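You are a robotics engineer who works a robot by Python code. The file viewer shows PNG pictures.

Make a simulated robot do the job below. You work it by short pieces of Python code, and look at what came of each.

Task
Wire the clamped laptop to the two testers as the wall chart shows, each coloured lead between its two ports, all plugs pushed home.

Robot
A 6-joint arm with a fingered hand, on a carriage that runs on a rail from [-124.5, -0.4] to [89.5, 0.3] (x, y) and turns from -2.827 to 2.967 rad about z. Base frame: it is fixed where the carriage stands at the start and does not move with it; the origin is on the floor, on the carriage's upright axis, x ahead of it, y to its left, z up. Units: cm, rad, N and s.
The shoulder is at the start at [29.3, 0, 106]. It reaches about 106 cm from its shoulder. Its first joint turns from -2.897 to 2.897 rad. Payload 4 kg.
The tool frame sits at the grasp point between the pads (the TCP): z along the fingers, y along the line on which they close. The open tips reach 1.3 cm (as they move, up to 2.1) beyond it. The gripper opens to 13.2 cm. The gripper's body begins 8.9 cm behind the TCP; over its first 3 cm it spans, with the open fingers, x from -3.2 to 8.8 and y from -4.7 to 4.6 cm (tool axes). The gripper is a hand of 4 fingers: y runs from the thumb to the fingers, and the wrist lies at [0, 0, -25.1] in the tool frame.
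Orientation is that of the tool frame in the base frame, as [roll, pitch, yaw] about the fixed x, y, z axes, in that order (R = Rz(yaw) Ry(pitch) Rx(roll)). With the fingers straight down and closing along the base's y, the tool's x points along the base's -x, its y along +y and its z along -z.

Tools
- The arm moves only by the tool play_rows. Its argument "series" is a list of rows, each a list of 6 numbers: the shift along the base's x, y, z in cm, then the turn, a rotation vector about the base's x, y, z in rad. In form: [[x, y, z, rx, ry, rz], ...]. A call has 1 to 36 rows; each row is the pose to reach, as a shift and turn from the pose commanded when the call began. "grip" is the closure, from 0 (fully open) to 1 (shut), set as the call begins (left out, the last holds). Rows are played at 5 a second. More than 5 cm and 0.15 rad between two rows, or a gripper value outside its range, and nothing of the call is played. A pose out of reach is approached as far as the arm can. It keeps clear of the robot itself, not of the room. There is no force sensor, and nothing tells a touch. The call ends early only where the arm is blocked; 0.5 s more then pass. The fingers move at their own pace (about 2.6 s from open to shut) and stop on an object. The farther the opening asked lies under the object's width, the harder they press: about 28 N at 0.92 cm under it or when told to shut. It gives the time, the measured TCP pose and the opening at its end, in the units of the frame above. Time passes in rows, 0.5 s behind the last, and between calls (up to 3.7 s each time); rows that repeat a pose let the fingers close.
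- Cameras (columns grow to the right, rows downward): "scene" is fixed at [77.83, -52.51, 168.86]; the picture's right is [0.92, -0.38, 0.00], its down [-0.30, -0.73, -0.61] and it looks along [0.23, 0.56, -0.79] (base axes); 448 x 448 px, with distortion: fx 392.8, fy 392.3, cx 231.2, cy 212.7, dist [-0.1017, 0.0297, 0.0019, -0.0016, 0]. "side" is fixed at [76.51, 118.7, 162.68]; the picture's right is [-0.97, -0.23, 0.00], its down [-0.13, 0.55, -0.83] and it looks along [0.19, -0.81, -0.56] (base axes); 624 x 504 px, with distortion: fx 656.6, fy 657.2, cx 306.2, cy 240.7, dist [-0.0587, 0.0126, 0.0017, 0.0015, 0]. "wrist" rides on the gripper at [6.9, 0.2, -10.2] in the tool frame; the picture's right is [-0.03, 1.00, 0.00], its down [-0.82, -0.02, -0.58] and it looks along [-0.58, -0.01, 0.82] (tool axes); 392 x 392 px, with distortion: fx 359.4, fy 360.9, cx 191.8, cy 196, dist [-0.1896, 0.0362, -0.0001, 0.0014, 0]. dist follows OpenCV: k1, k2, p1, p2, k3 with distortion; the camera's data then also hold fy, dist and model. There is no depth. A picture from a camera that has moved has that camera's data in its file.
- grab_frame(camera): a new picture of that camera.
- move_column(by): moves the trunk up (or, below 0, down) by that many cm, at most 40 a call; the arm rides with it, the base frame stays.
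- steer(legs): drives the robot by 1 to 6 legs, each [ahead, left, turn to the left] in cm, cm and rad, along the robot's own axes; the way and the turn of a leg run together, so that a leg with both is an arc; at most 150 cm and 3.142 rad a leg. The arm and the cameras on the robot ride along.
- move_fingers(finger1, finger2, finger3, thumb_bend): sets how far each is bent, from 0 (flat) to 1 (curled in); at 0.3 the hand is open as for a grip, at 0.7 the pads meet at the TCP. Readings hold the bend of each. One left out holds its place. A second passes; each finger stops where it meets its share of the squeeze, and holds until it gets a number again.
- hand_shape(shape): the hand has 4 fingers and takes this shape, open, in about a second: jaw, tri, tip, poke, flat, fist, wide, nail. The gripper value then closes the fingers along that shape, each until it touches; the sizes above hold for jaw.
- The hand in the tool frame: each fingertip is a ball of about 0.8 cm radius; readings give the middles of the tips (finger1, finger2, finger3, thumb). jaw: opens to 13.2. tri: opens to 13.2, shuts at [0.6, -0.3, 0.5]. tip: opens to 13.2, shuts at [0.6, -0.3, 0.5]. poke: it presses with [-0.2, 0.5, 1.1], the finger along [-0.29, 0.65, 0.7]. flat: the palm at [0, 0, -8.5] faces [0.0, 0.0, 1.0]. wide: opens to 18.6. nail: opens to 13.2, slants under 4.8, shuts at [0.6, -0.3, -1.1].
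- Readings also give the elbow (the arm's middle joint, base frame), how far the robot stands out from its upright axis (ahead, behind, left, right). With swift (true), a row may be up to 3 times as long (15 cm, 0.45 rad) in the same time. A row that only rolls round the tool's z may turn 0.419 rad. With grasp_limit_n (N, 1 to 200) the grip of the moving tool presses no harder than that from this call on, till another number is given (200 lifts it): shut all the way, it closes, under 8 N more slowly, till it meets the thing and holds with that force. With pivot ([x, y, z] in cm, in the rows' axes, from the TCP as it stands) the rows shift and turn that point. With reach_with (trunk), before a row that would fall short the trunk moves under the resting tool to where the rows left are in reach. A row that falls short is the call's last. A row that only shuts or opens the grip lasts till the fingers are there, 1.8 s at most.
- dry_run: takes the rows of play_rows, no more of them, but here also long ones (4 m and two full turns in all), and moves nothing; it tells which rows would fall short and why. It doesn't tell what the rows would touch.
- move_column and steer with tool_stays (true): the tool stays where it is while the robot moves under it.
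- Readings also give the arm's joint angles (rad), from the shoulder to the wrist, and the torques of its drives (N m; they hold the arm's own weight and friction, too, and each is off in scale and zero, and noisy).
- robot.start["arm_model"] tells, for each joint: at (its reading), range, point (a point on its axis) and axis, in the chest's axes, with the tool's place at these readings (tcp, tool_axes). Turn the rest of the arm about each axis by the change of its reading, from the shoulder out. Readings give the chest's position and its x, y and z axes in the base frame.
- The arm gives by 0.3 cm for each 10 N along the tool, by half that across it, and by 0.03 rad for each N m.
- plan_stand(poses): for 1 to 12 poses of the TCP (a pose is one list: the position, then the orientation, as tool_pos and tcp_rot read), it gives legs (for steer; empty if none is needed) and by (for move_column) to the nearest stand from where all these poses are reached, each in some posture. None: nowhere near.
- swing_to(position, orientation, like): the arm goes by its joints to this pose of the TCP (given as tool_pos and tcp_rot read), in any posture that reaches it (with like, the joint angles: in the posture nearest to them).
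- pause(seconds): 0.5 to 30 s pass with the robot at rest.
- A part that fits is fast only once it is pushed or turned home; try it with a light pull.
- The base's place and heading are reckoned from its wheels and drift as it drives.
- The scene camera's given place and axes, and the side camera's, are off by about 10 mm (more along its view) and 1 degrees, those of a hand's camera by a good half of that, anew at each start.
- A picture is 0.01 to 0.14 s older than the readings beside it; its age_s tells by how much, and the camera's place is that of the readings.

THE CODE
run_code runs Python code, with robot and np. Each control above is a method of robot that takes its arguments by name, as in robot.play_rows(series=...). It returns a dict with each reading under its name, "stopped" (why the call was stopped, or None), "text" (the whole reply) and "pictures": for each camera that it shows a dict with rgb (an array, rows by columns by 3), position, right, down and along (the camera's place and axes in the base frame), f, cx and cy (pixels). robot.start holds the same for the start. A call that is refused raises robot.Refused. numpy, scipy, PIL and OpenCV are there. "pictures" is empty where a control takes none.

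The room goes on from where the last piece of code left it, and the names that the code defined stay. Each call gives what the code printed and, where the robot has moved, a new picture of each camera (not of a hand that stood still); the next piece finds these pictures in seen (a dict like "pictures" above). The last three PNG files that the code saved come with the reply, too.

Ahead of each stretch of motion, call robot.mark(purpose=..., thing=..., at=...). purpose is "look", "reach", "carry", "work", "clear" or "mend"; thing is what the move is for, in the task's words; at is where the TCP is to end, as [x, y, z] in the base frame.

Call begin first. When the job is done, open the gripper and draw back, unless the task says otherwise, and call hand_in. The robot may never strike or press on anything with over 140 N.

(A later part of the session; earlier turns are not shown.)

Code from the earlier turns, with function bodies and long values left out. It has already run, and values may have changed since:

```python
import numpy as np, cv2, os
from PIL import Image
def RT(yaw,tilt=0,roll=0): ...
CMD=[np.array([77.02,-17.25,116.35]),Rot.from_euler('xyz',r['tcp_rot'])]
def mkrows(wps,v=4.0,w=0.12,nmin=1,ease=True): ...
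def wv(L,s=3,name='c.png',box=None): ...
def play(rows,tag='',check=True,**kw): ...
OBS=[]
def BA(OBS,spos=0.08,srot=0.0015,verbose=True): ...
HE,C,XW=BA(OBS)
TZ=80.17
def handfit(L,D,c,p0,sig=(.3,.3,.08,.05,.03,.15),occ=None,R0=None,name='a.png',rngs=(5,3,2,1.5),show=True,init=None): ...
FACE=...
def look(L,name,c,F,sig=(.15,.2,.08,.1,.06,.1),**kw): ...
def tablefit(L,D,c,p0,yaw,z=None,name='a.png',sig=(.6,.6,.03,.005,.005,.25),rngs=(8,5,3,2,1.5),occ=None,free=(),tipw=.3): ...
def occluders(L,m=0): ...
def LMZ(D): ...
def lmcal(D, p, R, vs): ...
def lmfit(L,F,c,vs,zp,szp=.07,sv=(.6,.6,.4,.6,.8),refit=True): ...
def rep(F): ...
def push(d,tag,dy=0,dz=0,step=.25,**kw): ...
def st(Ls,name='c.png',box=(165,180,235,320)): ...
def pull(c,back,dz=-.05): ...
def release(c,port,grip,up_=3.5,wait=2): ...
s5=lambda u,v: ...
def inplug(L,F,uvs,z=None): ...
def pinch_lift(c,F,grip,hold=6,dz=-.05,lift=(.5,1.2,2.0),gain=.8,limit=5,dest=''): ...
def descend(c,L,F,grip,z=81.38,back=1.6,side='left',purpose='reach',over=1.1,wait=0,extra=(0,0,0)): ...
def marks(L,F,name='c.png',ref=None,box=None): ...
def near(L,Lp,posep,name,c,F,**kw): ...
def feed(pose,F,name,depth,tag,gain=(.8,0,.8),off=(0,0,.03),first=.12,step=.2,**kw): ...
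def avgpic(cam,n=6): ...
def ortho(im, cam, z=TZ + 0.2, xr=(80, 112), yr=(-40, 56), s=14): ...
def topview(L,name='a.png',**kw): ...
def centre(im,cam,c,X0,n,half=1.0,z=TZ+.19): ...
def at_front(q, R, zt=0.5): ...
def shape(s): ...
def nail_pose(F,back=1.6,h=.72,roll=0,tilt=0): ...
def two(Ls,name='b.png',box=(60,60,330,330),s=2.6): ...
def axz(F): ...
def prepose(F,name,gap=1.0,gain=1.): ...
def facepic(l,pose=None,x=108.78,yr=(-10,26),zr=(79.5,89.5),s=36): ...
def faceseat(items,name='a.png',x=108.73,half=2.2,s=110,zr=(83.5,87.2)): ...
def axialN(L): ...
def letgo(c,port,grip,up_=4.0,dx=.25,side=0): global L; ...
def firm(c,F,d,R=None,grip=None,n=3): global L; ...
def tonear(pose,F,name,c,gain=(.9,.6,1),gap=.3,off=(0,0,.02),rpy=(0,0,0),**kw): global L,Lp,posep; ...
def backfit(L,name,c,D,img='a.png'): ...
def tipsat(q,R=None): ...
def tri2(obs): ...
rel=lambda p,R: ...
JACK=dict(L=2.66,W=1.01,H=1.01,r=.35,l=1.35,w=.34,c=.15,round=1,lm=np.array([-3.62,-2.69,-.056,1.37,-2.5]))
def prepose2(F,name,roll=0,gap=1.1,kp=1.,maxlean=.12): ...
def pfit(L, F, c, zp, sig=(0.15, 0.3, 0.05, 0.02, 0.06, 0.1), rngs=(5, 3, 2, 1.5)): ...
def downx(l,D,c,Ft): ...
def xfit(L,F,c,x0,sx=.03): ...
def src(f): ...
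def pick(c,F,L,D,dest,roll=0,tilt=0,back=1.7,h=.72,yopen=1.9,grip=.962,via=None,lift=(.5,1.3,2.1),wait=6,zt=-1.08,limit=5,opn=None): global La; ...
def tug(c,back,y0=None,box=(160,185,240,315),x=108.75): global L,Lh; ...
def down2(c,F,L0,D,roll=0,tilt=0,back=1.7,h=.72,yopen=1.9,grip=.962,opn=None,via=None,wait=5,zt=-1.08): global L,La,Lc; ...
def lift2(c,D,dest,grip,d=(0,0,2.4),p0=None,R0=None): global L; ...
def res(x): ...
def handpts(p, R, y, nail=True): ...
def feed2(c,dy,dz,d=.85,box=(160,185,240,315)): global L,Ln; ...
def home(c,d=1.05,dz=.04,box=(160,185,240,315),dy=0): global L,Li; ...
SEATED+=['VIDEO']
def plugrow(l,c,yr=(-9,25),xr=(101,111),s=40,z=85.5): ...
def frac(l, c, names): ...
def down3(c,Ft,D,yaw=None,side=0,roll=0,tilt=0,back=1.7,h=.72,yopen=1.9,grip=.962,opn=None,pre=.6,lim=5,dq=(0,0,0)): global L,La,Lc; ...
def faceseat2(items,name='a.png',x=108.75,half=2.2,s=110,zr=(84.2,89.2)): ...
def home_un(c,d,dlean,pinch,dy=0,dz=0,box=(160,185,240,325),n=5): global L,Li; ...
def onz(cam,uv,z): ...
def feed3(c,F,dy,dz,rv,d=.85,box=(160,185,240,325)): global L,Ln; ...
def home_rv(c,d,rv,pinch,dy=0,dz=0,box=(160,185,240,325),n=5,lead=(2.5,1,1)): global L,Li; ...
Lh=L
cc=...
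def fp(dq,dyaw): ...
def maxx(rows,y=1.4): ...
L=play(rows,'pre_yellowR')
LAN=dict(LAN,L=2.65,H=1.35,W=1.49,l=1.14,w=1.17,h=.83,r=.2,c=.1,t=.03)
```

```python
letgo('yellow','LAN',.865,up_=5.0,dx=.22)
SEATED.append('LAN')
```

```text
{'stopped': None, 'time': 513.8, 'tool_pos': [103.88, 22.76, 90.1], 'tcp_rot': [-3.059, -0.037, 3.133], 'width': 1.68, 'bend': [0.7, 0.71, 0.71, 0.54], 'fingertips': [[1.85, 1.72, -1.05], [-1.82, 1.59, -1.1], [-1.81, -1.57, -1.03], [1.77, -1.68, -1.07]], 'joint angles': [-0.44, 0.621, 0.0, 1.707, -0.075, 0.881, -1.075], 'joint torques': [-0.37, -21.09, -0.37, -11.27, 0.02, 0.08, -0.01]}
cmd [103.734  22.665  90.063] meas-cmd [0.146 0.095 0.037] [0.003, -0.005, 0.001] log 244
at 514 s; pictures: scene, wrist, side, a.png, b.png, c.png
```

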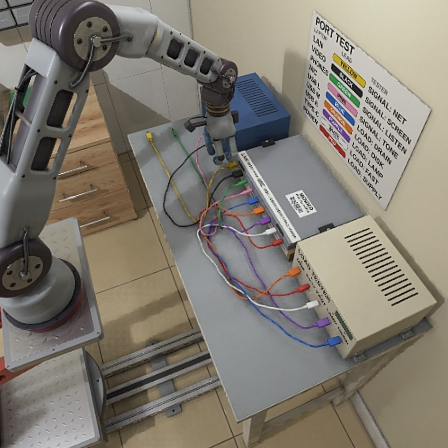

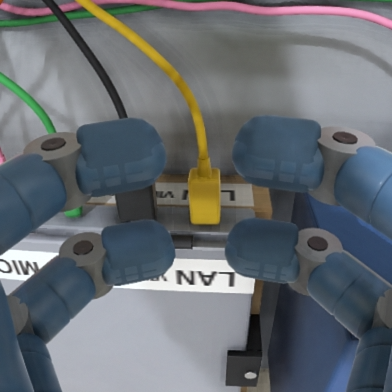

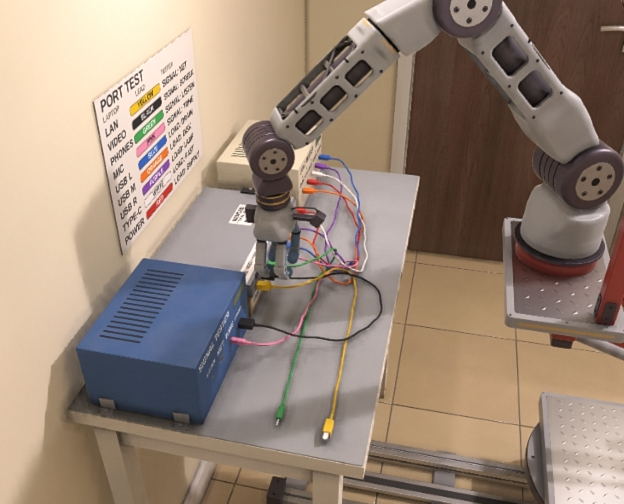

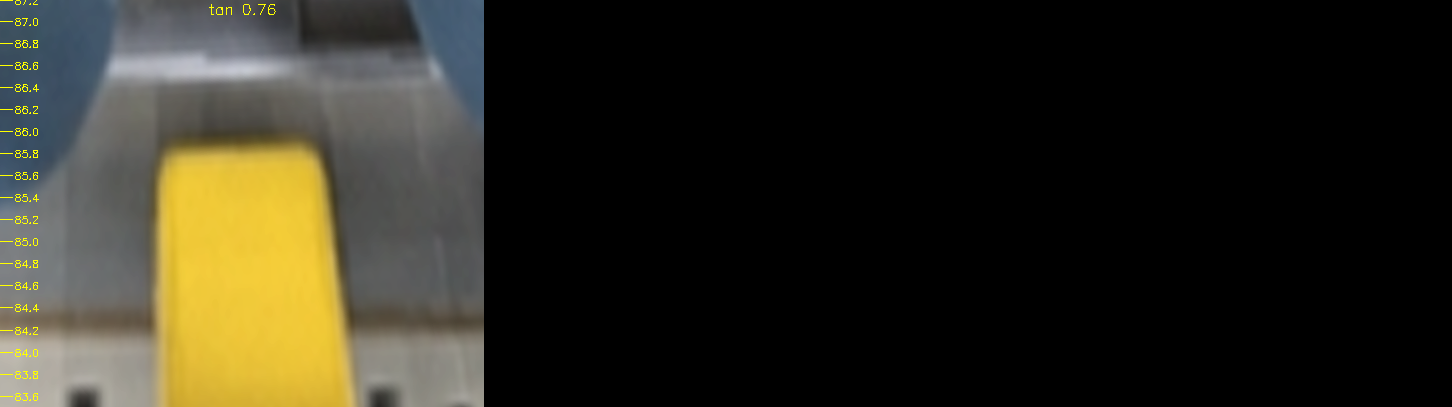

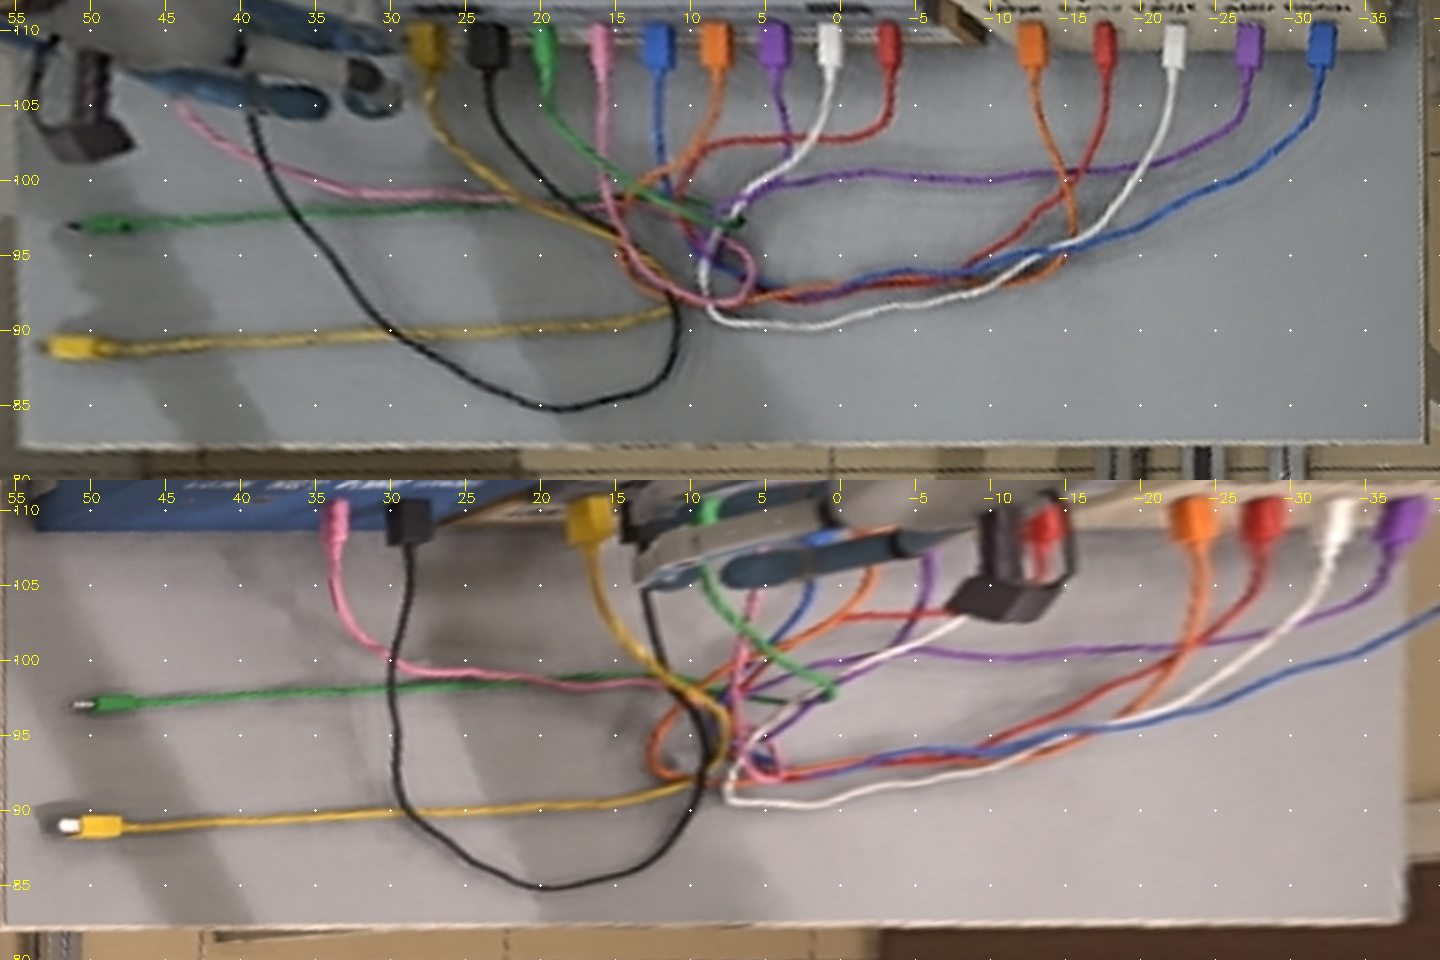

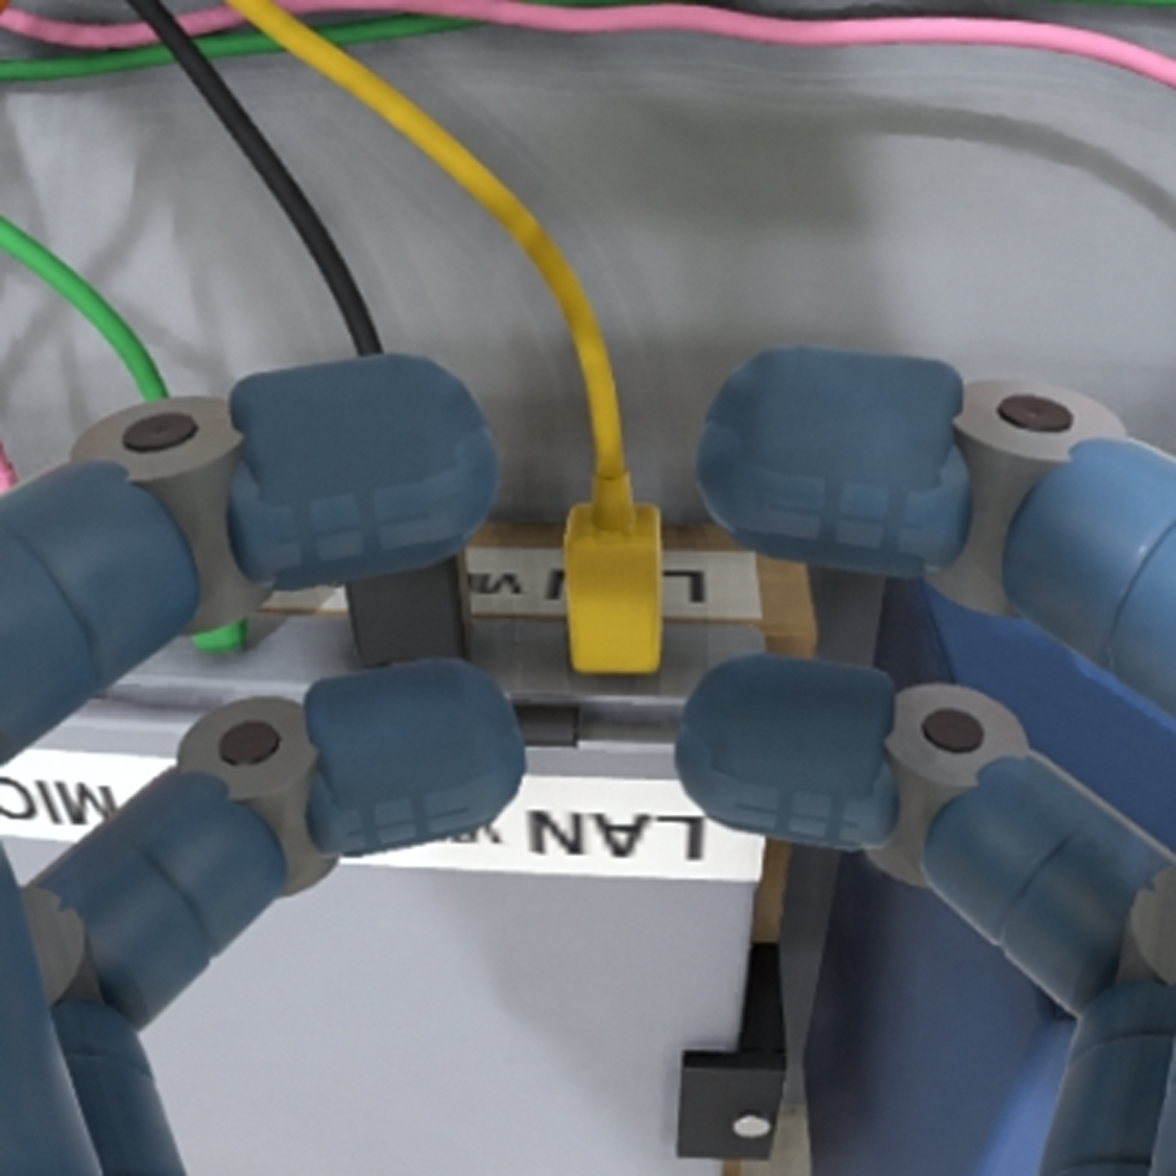

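```python
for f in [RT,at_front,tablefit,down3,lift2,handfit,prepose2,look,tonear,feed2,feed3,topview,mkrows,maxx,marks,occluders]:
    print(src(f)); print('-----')
print(LAN, JACK, FACE)
S=L['p']['side']['rgb'];C=L['p']['scene']['rgb']
a=cv2.resize(S[395:460,260:350],None,fx=10,fy=10,interpolation=cv2.INTER_CUBIC)
Image.fromarray(a).save('a.png')
```

```text
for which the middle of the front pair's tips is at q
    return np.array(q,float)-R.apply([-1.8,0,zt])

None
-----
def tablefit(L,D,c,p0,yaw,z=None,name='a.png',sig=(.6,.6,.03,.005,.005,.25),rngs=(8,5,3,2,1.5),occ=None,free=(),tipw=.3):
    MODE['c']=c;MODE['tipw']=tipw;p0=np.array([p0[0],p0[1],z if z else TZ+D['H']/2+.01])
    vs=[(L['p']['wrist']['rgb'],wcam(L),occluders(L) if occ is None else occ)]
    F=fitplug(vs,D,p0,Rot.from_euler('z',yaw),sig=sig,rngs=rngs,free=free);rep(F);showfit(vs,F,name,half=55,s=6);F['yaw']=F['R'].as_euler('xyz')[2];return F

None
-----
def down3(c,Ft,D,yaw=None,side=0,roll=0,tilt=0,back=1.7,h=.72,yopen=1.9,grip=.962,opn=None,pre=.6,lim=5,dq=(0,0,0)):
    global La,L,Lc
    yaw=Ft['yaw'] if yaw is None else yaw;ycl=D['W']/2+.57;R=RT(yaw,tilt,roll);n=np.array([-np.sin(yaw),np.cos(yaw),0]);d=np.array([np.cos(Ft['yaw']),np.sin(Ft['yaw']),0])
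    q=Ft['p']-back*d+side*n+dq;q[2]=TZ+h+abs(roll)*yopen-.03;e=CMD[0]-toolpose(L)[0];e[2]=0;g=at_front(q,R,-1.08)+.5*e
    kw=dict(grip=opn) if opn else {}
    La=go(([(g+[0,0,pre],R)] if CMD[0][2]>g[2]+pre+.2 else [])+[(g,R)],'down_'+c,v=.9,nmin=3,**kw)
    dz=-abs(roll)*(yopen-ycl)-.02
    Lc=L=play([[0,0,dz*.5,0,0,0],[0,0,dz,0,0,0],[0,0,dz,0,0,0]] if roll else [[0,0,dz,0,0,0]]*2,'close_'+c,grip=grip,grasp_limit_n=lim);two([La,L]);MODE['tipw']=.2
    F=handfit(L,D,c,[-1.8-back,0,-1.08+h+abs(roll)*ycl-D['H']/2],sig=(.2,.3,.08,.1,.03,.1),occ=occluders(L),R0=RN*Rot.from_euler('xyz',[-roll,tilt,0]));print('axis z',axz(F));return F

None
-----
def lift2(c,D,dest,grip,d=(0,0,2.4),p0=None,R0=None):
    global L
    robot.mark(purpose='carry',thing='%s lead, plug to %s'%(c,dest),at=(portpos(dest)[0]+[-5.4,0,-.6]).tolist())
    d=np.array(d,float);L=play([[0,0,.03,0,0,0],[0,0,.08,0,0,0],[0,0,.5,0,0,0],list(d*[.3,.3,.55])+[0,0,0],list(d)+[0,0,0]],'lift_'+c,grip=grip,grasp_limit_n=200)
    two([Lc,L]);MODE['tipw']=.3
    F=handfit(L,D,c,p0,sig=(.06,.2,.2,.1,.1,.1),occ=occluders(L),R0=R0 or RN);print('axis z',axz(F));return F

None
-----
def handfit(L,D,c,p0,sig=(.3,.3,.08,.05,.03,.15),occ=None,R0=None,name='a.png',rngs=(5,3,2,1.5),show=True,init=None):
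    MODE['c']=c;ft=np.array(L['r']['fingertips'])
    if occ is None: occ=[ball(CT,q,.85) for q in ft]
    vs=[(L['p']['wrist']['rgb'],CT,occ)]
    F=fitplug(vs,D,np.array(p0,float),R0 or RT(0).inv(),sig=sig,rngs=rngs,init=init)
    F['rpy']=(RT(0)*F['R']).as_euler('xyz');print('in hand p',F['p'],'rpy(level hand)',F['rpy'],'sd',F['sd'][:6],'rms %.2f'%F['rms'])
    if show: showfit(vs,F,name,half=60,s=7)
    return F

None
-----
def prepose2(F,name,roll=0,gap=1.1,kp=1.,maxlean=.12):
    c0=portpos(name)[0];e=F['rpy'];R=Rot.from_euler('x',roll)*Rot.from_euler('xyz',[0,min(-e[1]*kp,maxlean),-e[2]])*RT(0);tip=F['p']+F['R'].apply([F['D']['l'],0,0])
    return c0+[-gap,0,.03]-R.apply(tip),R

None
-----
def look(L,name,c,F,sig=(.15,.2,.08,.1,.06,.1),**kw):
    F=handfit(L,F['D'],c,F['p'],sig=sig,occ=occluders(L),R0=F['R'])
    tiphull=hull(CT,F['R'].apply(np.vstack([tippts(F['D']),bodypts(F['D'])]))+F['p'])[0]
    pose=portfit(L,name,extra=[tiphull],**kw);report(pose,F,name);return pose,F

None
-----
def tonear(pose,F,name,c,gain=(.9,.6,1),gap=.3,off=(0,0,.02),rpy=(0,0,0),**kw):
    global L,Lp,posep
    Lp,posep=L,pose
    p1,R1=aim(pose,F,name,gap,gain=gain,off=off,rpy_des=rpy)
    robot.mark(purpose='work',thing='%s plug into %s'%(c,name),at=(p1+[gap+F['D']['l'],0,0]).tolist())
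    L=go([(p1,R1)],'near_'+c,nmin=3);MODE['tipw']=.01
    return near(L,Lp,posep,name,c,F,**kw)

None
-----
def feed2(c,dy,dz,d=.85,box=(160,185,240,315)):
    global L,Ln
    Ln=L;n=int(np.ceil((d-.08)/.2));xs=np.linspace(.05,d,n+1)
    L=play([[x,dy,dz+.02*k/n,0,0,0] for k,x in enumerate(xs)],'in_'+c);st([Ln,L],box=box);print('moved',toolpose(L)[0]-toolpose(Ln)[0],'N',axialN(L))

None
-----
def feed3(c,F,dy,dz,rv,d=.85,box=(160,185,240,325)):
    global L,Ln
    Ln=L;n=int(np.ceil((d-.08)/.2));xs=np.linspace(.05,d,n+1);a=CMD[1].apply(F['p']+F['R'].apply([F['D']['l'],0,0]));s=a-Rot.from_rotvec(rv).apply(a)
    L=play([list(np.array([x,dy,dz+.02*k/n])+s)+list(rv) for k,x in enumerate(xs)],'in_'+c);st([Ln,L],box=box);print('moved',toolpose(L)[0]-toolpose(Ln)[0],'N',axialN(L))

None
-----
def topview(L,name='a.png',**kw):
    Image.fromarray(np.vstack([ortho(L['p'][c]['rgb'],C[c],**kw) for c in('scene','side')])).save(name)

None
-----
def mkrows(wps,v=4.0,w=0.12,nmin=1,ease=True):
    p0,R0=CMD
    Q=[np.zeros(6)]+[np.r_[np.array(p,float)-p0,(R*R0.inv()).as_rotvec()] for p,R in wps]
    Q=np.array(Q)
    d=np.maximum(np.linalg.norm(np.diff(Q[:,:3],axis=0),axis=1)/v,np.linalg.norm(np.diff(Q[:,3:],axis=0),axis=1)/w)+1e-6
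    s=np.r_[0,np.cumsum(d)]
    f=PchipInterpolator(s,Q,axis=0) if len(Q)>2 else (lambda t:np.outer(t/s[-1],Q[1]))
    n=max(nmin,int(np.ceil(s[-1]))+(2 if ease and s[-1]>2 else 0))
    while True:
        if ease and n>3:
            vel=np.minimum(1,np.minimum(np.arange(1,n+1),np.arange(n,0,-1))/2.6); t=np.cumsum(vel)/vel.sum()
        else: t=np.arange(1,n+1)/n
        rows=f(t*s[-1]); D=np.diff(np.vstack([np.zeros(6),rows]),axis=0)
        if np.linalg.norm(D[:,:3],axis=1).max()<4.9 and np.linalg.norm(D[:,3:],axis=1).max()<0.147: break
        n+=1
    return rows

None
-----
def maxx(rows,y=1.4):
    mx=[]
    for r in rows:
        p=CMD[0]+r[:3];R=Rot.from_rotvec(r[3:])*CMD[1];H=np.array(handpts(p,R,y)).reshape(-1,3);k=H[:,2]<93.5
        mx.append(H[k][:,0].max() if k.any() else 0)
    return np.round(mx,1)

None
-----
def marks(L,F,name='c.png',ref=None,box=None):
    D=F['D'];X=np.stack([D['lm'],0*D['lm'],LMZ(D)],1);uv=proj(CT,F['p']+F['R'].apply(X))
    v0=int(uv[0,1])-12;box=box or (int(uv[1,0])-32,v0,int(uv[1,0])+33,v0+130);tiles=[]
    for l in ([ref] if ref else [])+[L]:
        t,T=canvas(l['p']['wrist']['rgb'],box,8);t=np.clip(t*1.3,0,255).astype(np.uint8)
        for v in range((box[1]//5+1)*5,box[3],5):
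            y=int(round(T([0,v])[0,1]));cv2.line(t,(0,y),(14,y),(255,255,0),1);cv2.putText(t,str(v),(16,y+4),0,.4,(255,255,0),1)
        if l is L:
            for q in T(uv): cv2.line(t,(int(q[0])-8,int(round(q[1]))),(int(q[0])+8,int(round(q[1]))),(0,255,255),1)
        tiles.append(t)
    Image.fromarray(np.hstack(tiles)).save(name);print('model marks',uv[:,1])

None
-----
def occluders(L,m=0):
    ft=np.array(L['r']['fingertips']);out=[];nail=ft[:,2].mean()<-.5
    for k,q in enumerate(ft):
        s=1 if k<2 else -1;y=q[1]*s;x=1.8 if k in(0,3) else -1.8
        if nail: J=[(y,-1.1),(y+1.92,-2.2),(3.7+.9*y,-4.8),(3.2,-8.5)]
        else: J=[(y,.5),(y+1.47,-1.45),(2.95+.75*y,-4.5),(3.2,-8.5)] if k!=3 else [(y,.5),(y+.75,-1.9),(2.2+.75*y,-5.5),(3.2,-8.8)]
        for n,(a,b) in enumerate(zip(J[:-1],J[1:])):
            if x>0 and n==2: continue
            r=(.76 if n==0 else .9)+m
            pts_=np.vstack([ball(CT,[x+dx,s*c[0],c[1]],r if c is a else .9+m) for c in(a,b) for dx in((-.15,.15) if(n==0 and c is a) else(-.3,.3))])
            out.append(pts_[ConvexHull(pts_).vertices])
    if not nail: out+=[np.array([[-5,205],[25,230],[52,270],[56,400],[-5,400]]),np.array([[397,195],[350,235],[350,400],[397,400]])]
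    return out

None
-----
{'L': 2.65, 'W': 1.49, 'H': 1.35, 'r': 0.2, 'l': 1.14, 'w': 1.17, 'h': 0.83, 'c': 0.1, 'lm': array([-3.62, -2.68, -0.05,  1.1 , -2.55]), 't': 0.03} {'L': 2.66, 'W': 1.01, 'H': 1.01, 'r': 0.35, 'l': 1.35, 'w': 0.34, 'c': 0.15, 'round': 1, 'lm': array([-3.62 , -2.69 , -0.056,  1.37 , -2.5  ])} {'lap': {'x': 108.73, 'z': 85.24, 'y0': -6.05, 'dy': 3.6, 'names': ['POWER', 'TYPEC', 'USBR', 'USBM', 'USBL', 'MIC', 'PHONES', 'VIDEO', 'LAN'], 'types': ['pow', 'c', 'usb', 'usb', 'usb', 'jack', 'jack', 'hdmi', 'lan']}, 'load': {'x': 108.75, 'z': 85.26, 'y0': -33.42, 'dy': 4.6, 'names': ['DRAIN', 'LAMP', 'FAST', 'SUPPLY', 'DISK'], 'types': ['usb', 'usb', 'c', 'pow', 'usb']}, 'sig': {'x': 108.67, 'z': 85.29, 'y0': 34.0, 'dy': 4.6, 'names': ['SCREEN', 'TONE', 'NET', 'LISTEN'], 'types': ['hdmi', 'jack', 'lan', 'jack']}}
at 514 s; pictures: a.png
```

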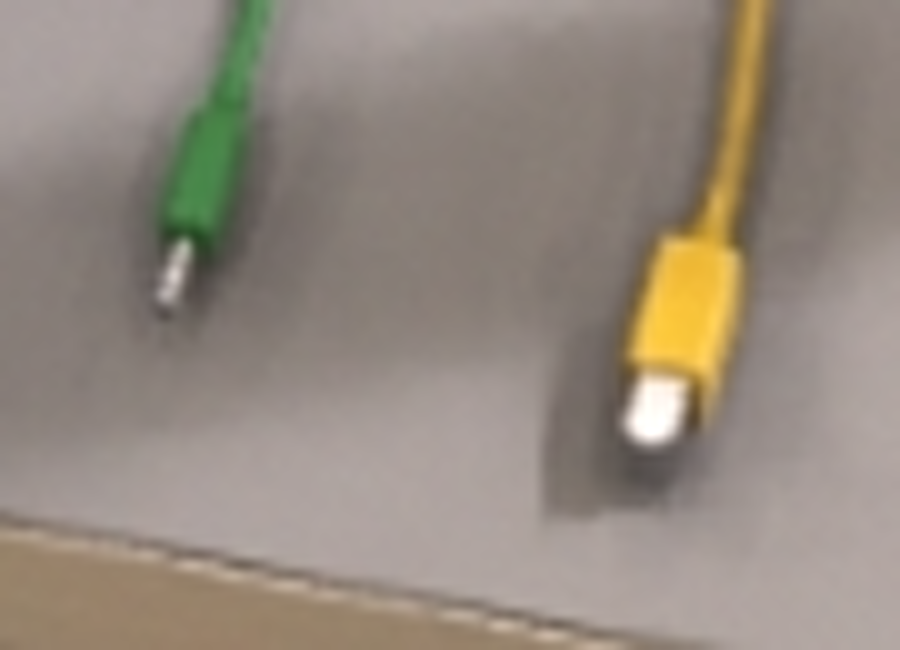

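```python
import os
for k in ['w','c8','cam','cc','c1','c2']:
    v=globals()[k];print(k,{q:(np.round(v[q],3).tolist() if q!='rgb' else '') for q in v if q in('f','position','right','down','along','dist')})
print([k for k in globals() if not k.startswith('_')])
print(os.listdir('pics')[:10])
for c in('scene','side'): print({q:(np.round(v,3).tolist() if q not in('rgb','model') else '') for q,v in L['p'][c].items()})
```

```text
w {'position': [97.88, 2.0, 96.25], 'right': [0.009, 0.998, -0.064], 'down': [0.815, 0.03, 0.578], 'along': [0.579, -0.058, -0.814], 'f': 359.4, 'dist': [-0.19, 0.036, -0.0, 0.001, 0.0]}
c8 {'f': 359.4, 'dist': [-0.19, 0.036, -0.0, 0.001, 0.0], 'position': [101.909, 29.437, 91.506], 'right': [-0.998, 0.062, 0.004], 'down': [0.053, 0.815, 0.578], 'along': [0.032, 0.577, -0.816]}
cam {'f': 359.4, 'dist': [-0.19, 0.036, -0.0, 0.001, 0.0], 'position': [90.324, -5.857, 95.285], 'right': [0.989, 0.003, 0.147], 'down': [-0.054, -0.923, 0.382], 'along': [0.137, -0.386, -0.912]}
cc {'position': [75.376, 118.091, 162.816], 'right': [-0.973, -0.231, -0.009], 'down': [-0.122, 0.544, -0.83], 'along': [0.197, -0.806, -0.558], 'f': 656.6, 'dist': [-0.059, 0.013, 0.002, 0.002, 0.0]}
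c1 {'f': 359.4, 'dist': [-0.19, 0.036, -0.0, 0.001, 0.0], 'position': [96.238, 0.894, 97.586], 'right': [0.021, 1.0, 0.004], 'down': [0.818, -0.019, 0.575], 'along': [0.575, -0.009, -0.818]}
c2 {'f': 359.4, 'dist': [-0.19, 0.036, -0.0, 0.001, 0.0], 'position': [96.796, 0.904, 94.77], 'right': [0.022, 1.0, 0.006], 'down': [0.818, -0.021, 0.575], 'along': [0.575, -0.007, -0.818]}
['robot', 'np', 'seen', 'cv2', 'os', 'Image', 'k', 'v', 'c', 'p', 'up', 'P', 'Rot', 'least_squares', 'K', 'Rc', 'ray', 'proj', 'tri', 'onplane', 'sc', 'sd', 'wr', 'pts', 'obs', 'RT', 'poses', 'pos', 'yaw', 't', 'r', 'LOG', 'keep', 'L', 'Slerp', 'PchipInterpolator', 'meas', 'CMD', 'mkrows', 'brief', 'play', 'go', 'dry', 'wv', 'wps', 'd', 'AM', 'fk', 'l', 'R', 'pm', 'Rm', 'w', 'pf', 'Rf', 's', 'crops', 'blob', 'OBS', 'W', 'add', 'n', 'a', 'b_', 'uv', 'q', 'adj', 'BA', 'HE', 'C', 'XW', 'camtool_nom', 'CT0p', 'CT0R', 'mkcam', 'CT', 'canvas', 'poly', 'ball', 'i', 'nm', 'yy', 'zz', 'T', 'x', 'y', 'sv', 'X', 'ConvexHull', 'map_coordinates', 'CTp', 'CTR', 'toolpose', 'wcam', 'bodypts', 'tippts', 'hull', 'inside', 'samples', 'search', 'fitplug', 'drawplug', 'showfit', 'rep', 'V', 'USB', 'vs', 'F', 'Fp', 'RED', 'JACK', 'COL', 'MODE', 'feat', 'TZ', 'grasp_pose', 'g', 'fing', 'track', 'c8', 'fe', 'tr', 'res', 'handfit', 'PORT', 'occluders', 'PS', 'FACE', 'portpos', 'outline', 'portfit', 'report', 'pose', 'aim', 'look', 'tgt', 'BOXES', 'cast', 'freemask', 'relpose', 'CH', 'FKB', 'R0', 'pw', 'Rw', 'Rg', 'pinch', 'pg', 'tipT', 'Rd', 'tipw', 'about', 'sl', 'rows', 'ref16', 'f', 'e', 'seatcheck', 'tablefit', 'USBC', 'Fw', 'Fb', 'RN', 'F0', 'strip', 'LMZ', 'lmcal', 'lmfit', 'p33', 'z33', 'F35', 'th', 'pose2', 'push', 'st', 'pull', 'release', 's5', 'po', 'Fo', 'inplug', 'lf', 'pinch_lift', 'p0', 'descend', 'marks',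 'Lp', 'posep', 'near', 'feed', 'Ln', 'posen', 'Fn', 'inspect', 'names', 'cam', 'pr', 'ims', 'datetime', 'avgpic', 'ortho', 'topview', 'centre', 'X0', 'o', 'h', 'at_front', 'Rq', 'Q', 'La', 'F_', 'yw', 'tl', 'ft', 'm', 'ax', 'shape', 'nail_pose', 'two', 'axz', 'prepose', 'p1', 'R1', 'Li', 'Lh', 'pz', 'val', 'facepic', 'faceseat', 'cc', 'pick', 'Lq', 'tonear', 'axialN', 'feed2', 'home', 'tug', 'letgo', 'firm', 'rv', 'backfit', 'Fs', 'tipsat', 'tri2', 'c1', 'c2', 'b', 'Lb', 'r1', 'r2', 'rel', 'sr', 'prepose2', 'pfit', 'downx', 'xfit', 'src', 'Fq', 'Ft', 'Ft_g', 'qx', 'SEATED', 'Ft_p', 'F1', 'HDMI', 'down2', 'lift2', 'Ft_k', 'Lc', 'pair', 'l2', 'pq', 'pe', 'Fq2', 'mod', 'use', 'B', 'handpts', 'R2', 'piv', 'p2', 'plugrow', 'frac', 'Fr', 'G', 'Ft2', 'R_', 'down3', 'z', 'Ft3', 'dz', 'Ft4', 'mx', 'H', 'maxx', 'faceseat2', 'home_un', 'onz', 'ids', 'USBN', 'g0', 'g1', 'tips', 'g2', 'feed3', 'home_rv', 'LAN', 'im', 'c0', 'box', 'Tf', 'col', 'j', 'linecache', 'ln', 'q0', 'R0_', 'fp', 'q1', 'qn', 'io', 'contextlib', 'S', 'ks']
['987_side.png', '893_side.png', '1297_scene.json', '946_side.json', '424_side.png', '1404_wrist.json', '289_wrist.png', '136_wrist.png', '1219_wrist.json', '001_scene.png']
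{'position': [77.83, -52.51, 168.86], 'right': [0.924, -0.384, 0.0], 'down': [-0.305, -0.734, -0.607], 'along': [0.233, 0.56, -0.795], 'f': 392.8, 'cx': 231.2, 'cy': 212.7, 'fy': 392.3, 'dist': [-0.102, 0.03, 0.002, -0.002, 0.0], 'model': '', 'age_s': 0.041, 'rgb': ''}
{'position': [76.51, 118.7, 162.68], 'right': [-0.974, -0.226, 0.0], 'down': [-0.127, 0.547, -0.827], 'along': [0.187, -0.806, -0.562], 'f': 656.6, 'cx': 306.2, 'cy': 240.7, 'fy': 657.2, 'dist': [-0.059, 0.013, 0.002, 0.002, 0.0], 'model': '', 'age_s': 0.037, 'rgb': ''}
at 514 s; pictures: none, as the robot has not moved
```

```python
he_,C,XW_=BA(OBS,verbose=False)
print(he_,HE);print(C['side']['position'],cc['position'],C['scene']['position'])
topview(L,'a.png',s=30,yr=(20,57),xr=(82,100))
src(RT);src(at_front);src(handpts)
print(robot.start['arm_model']);print(L['r'])
```

```text
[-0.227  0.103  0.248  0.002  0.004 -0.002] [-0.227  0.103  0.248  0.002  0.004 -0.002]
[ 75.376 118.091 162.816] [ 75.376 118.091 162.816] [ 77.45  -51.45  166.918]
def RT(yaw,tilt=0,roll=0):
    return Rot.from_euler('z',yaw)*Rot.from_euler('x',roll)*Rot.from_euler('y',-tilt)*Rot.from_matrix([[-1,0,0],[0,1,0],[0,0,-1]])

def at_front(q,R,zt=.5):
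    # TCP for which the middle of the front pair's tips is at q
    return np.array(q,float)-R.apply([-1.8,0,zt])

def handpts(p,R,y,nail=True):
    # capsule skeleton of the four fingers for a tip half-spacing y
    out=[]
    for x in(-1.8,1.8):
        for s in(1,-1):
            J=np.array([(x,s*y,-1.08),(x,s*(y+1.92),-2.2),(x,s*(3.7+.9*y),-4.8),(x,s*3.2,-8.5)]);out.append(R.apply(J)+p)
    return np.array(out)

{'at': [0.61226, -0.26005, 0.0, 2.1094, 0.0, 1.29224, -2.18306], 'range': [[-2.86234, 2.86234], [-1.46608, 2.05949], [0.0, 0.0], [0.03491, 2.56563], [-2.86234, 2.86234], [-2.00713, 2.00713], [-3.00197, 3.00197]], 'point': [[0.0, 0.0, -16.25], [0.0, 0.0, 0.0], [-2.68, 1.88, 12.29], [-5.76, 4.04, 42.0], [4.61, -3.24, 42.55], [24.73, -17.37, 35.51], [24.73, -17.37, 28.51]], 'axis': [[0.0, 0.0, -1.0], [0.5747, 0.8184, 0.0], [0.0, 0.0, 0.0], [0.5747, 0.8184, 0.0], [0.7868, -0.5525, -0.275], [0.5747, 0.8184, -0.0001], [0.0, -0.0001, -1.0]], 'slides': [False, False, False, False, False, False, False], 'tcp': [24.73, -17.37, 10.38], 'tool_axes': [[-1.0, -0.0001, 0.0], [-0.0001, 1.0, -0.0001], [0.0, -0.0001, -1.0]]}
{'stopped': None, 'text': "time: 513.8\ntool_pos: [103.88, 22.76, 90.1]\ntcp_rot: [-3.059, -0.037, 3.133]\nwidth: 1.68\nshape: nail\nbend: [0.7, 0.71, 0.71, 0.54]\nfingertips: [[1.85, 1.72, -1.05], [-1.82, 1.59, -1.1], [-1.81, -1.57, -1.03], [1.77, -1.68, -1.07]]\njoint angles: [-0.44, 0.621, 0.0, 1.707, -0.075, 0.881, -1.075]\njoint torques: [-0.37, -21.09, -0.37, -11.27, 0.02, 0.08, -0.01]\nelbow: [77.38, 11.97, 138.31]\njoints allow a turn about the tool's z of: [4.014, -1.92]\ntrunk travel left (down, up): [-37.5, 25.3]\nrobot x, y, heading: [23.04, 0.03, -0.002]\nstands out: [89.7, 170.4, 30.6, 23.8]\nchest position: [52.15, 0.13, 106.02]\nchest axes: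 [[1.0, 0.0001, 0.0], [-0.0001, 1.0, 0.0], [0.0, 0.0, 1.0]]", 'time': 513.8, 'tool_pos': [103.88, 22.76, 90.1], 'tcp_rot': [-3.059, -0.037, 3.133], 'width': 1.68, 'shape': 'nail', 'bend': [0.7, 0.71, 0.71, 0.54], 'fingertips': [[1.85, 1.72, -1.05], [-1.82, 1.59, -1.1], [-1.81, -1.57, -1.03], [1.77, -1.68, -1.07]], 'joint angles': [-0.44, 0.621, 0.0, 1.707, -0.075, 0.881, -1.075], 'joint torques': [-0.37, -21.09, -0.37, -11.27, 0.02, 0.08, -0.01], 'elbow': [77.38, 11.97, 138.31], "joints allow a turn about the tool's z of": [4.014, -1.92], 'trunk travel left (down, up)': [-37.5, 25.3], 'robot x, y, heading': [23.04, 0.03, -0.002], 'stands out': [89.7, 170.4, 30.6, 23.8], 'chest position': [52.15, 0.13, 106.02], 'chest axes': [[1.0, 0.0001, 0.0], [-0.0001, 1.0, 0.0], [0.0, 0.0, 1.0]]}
at 514 s; pictures: a.png
```

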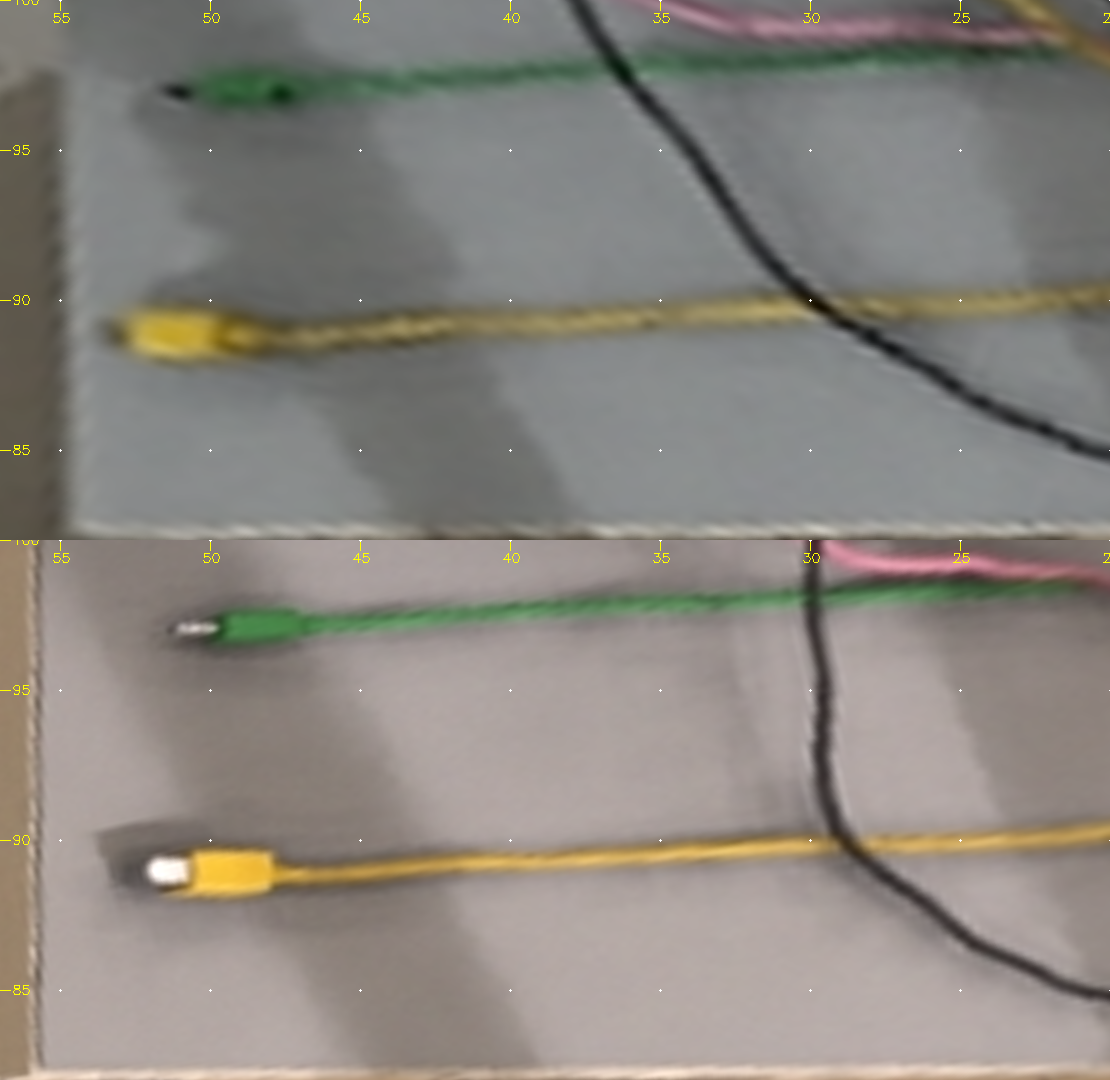

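```python
yaw=1.555;R=RT(yaw);g=at_front([88.85,49.9,TZ+3.7],R,-1.08)
robot.mark(purpose='reach',thing='yellow lead, loose plug (for NET)',at=at_front([88.85,49.9,TZ+.72],R,-1.08).tolist())
wps=[(np.array([98.0,31.0,90.6]),RT(.55)),(np.array([91.0,43.5,88.2]),RT(1.3)),(g,R)]
rows=mkrows(wps,4.0,.13);print(len(rows),maxx(rows,1.7))
L=play(rows,'hover_yellowL')
LANS=dict(LAN);LANS.update(W=1.35,H=1.49,w=.83,h=1.17)
Ft=tablefit(L,LANS,'yellow',[88.85,51.6],yaw);wv(L)
```

```text
15 [105.3 104.6 103.8 102.9 102.  101.1 100.2  99.2  98.2  97.2  96.1  96.5  95.4  94.5  94.1]
{'stopped': None, 'time': 517.1, 'tool_pos': [88.77, 48.2, 82.7], 'tcp_rot': [3.139, -0.003, -1.581], 'width': 1.72, 'bend': [0.7, 0.7, 0.7, 0.54], 'fingertips': [[1.85, 1.72, -1.05], [-1.81, 1.74, -1.09], [-1.79, -1.67, -1.17], [1.77, -1.68, -1.07]], 'joint angles': [-0.92, 0.775, 0.0, 1.642, 0.002, 0.726, -2.213], 'joint torques': [0.34, -23.91, -0.08, -9.68, 0.09, -0.09, -0.07]}
cmd [88.822 48.1   82.79 ] meas-cmd [-0.052  0.1   -0.09 ] [-0.003, 0.003, 0.006] log 245
{'L': 2.65, 'W': 1.35, 'H': 1.49, 'r': 0.2, 'l': 1.14, 'w': 0.83, 'h': 1.17, 'c': 0.1, 't': 0.03} p [88.975 51.34  80.913] rpy [ 0.001 -0.     1.567] sd [0.025 0.008 0.028 0.005 0.005 0.005] rms 0.22
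at 517 s; pictures: scene, wrist, side, a.png, c.png
```

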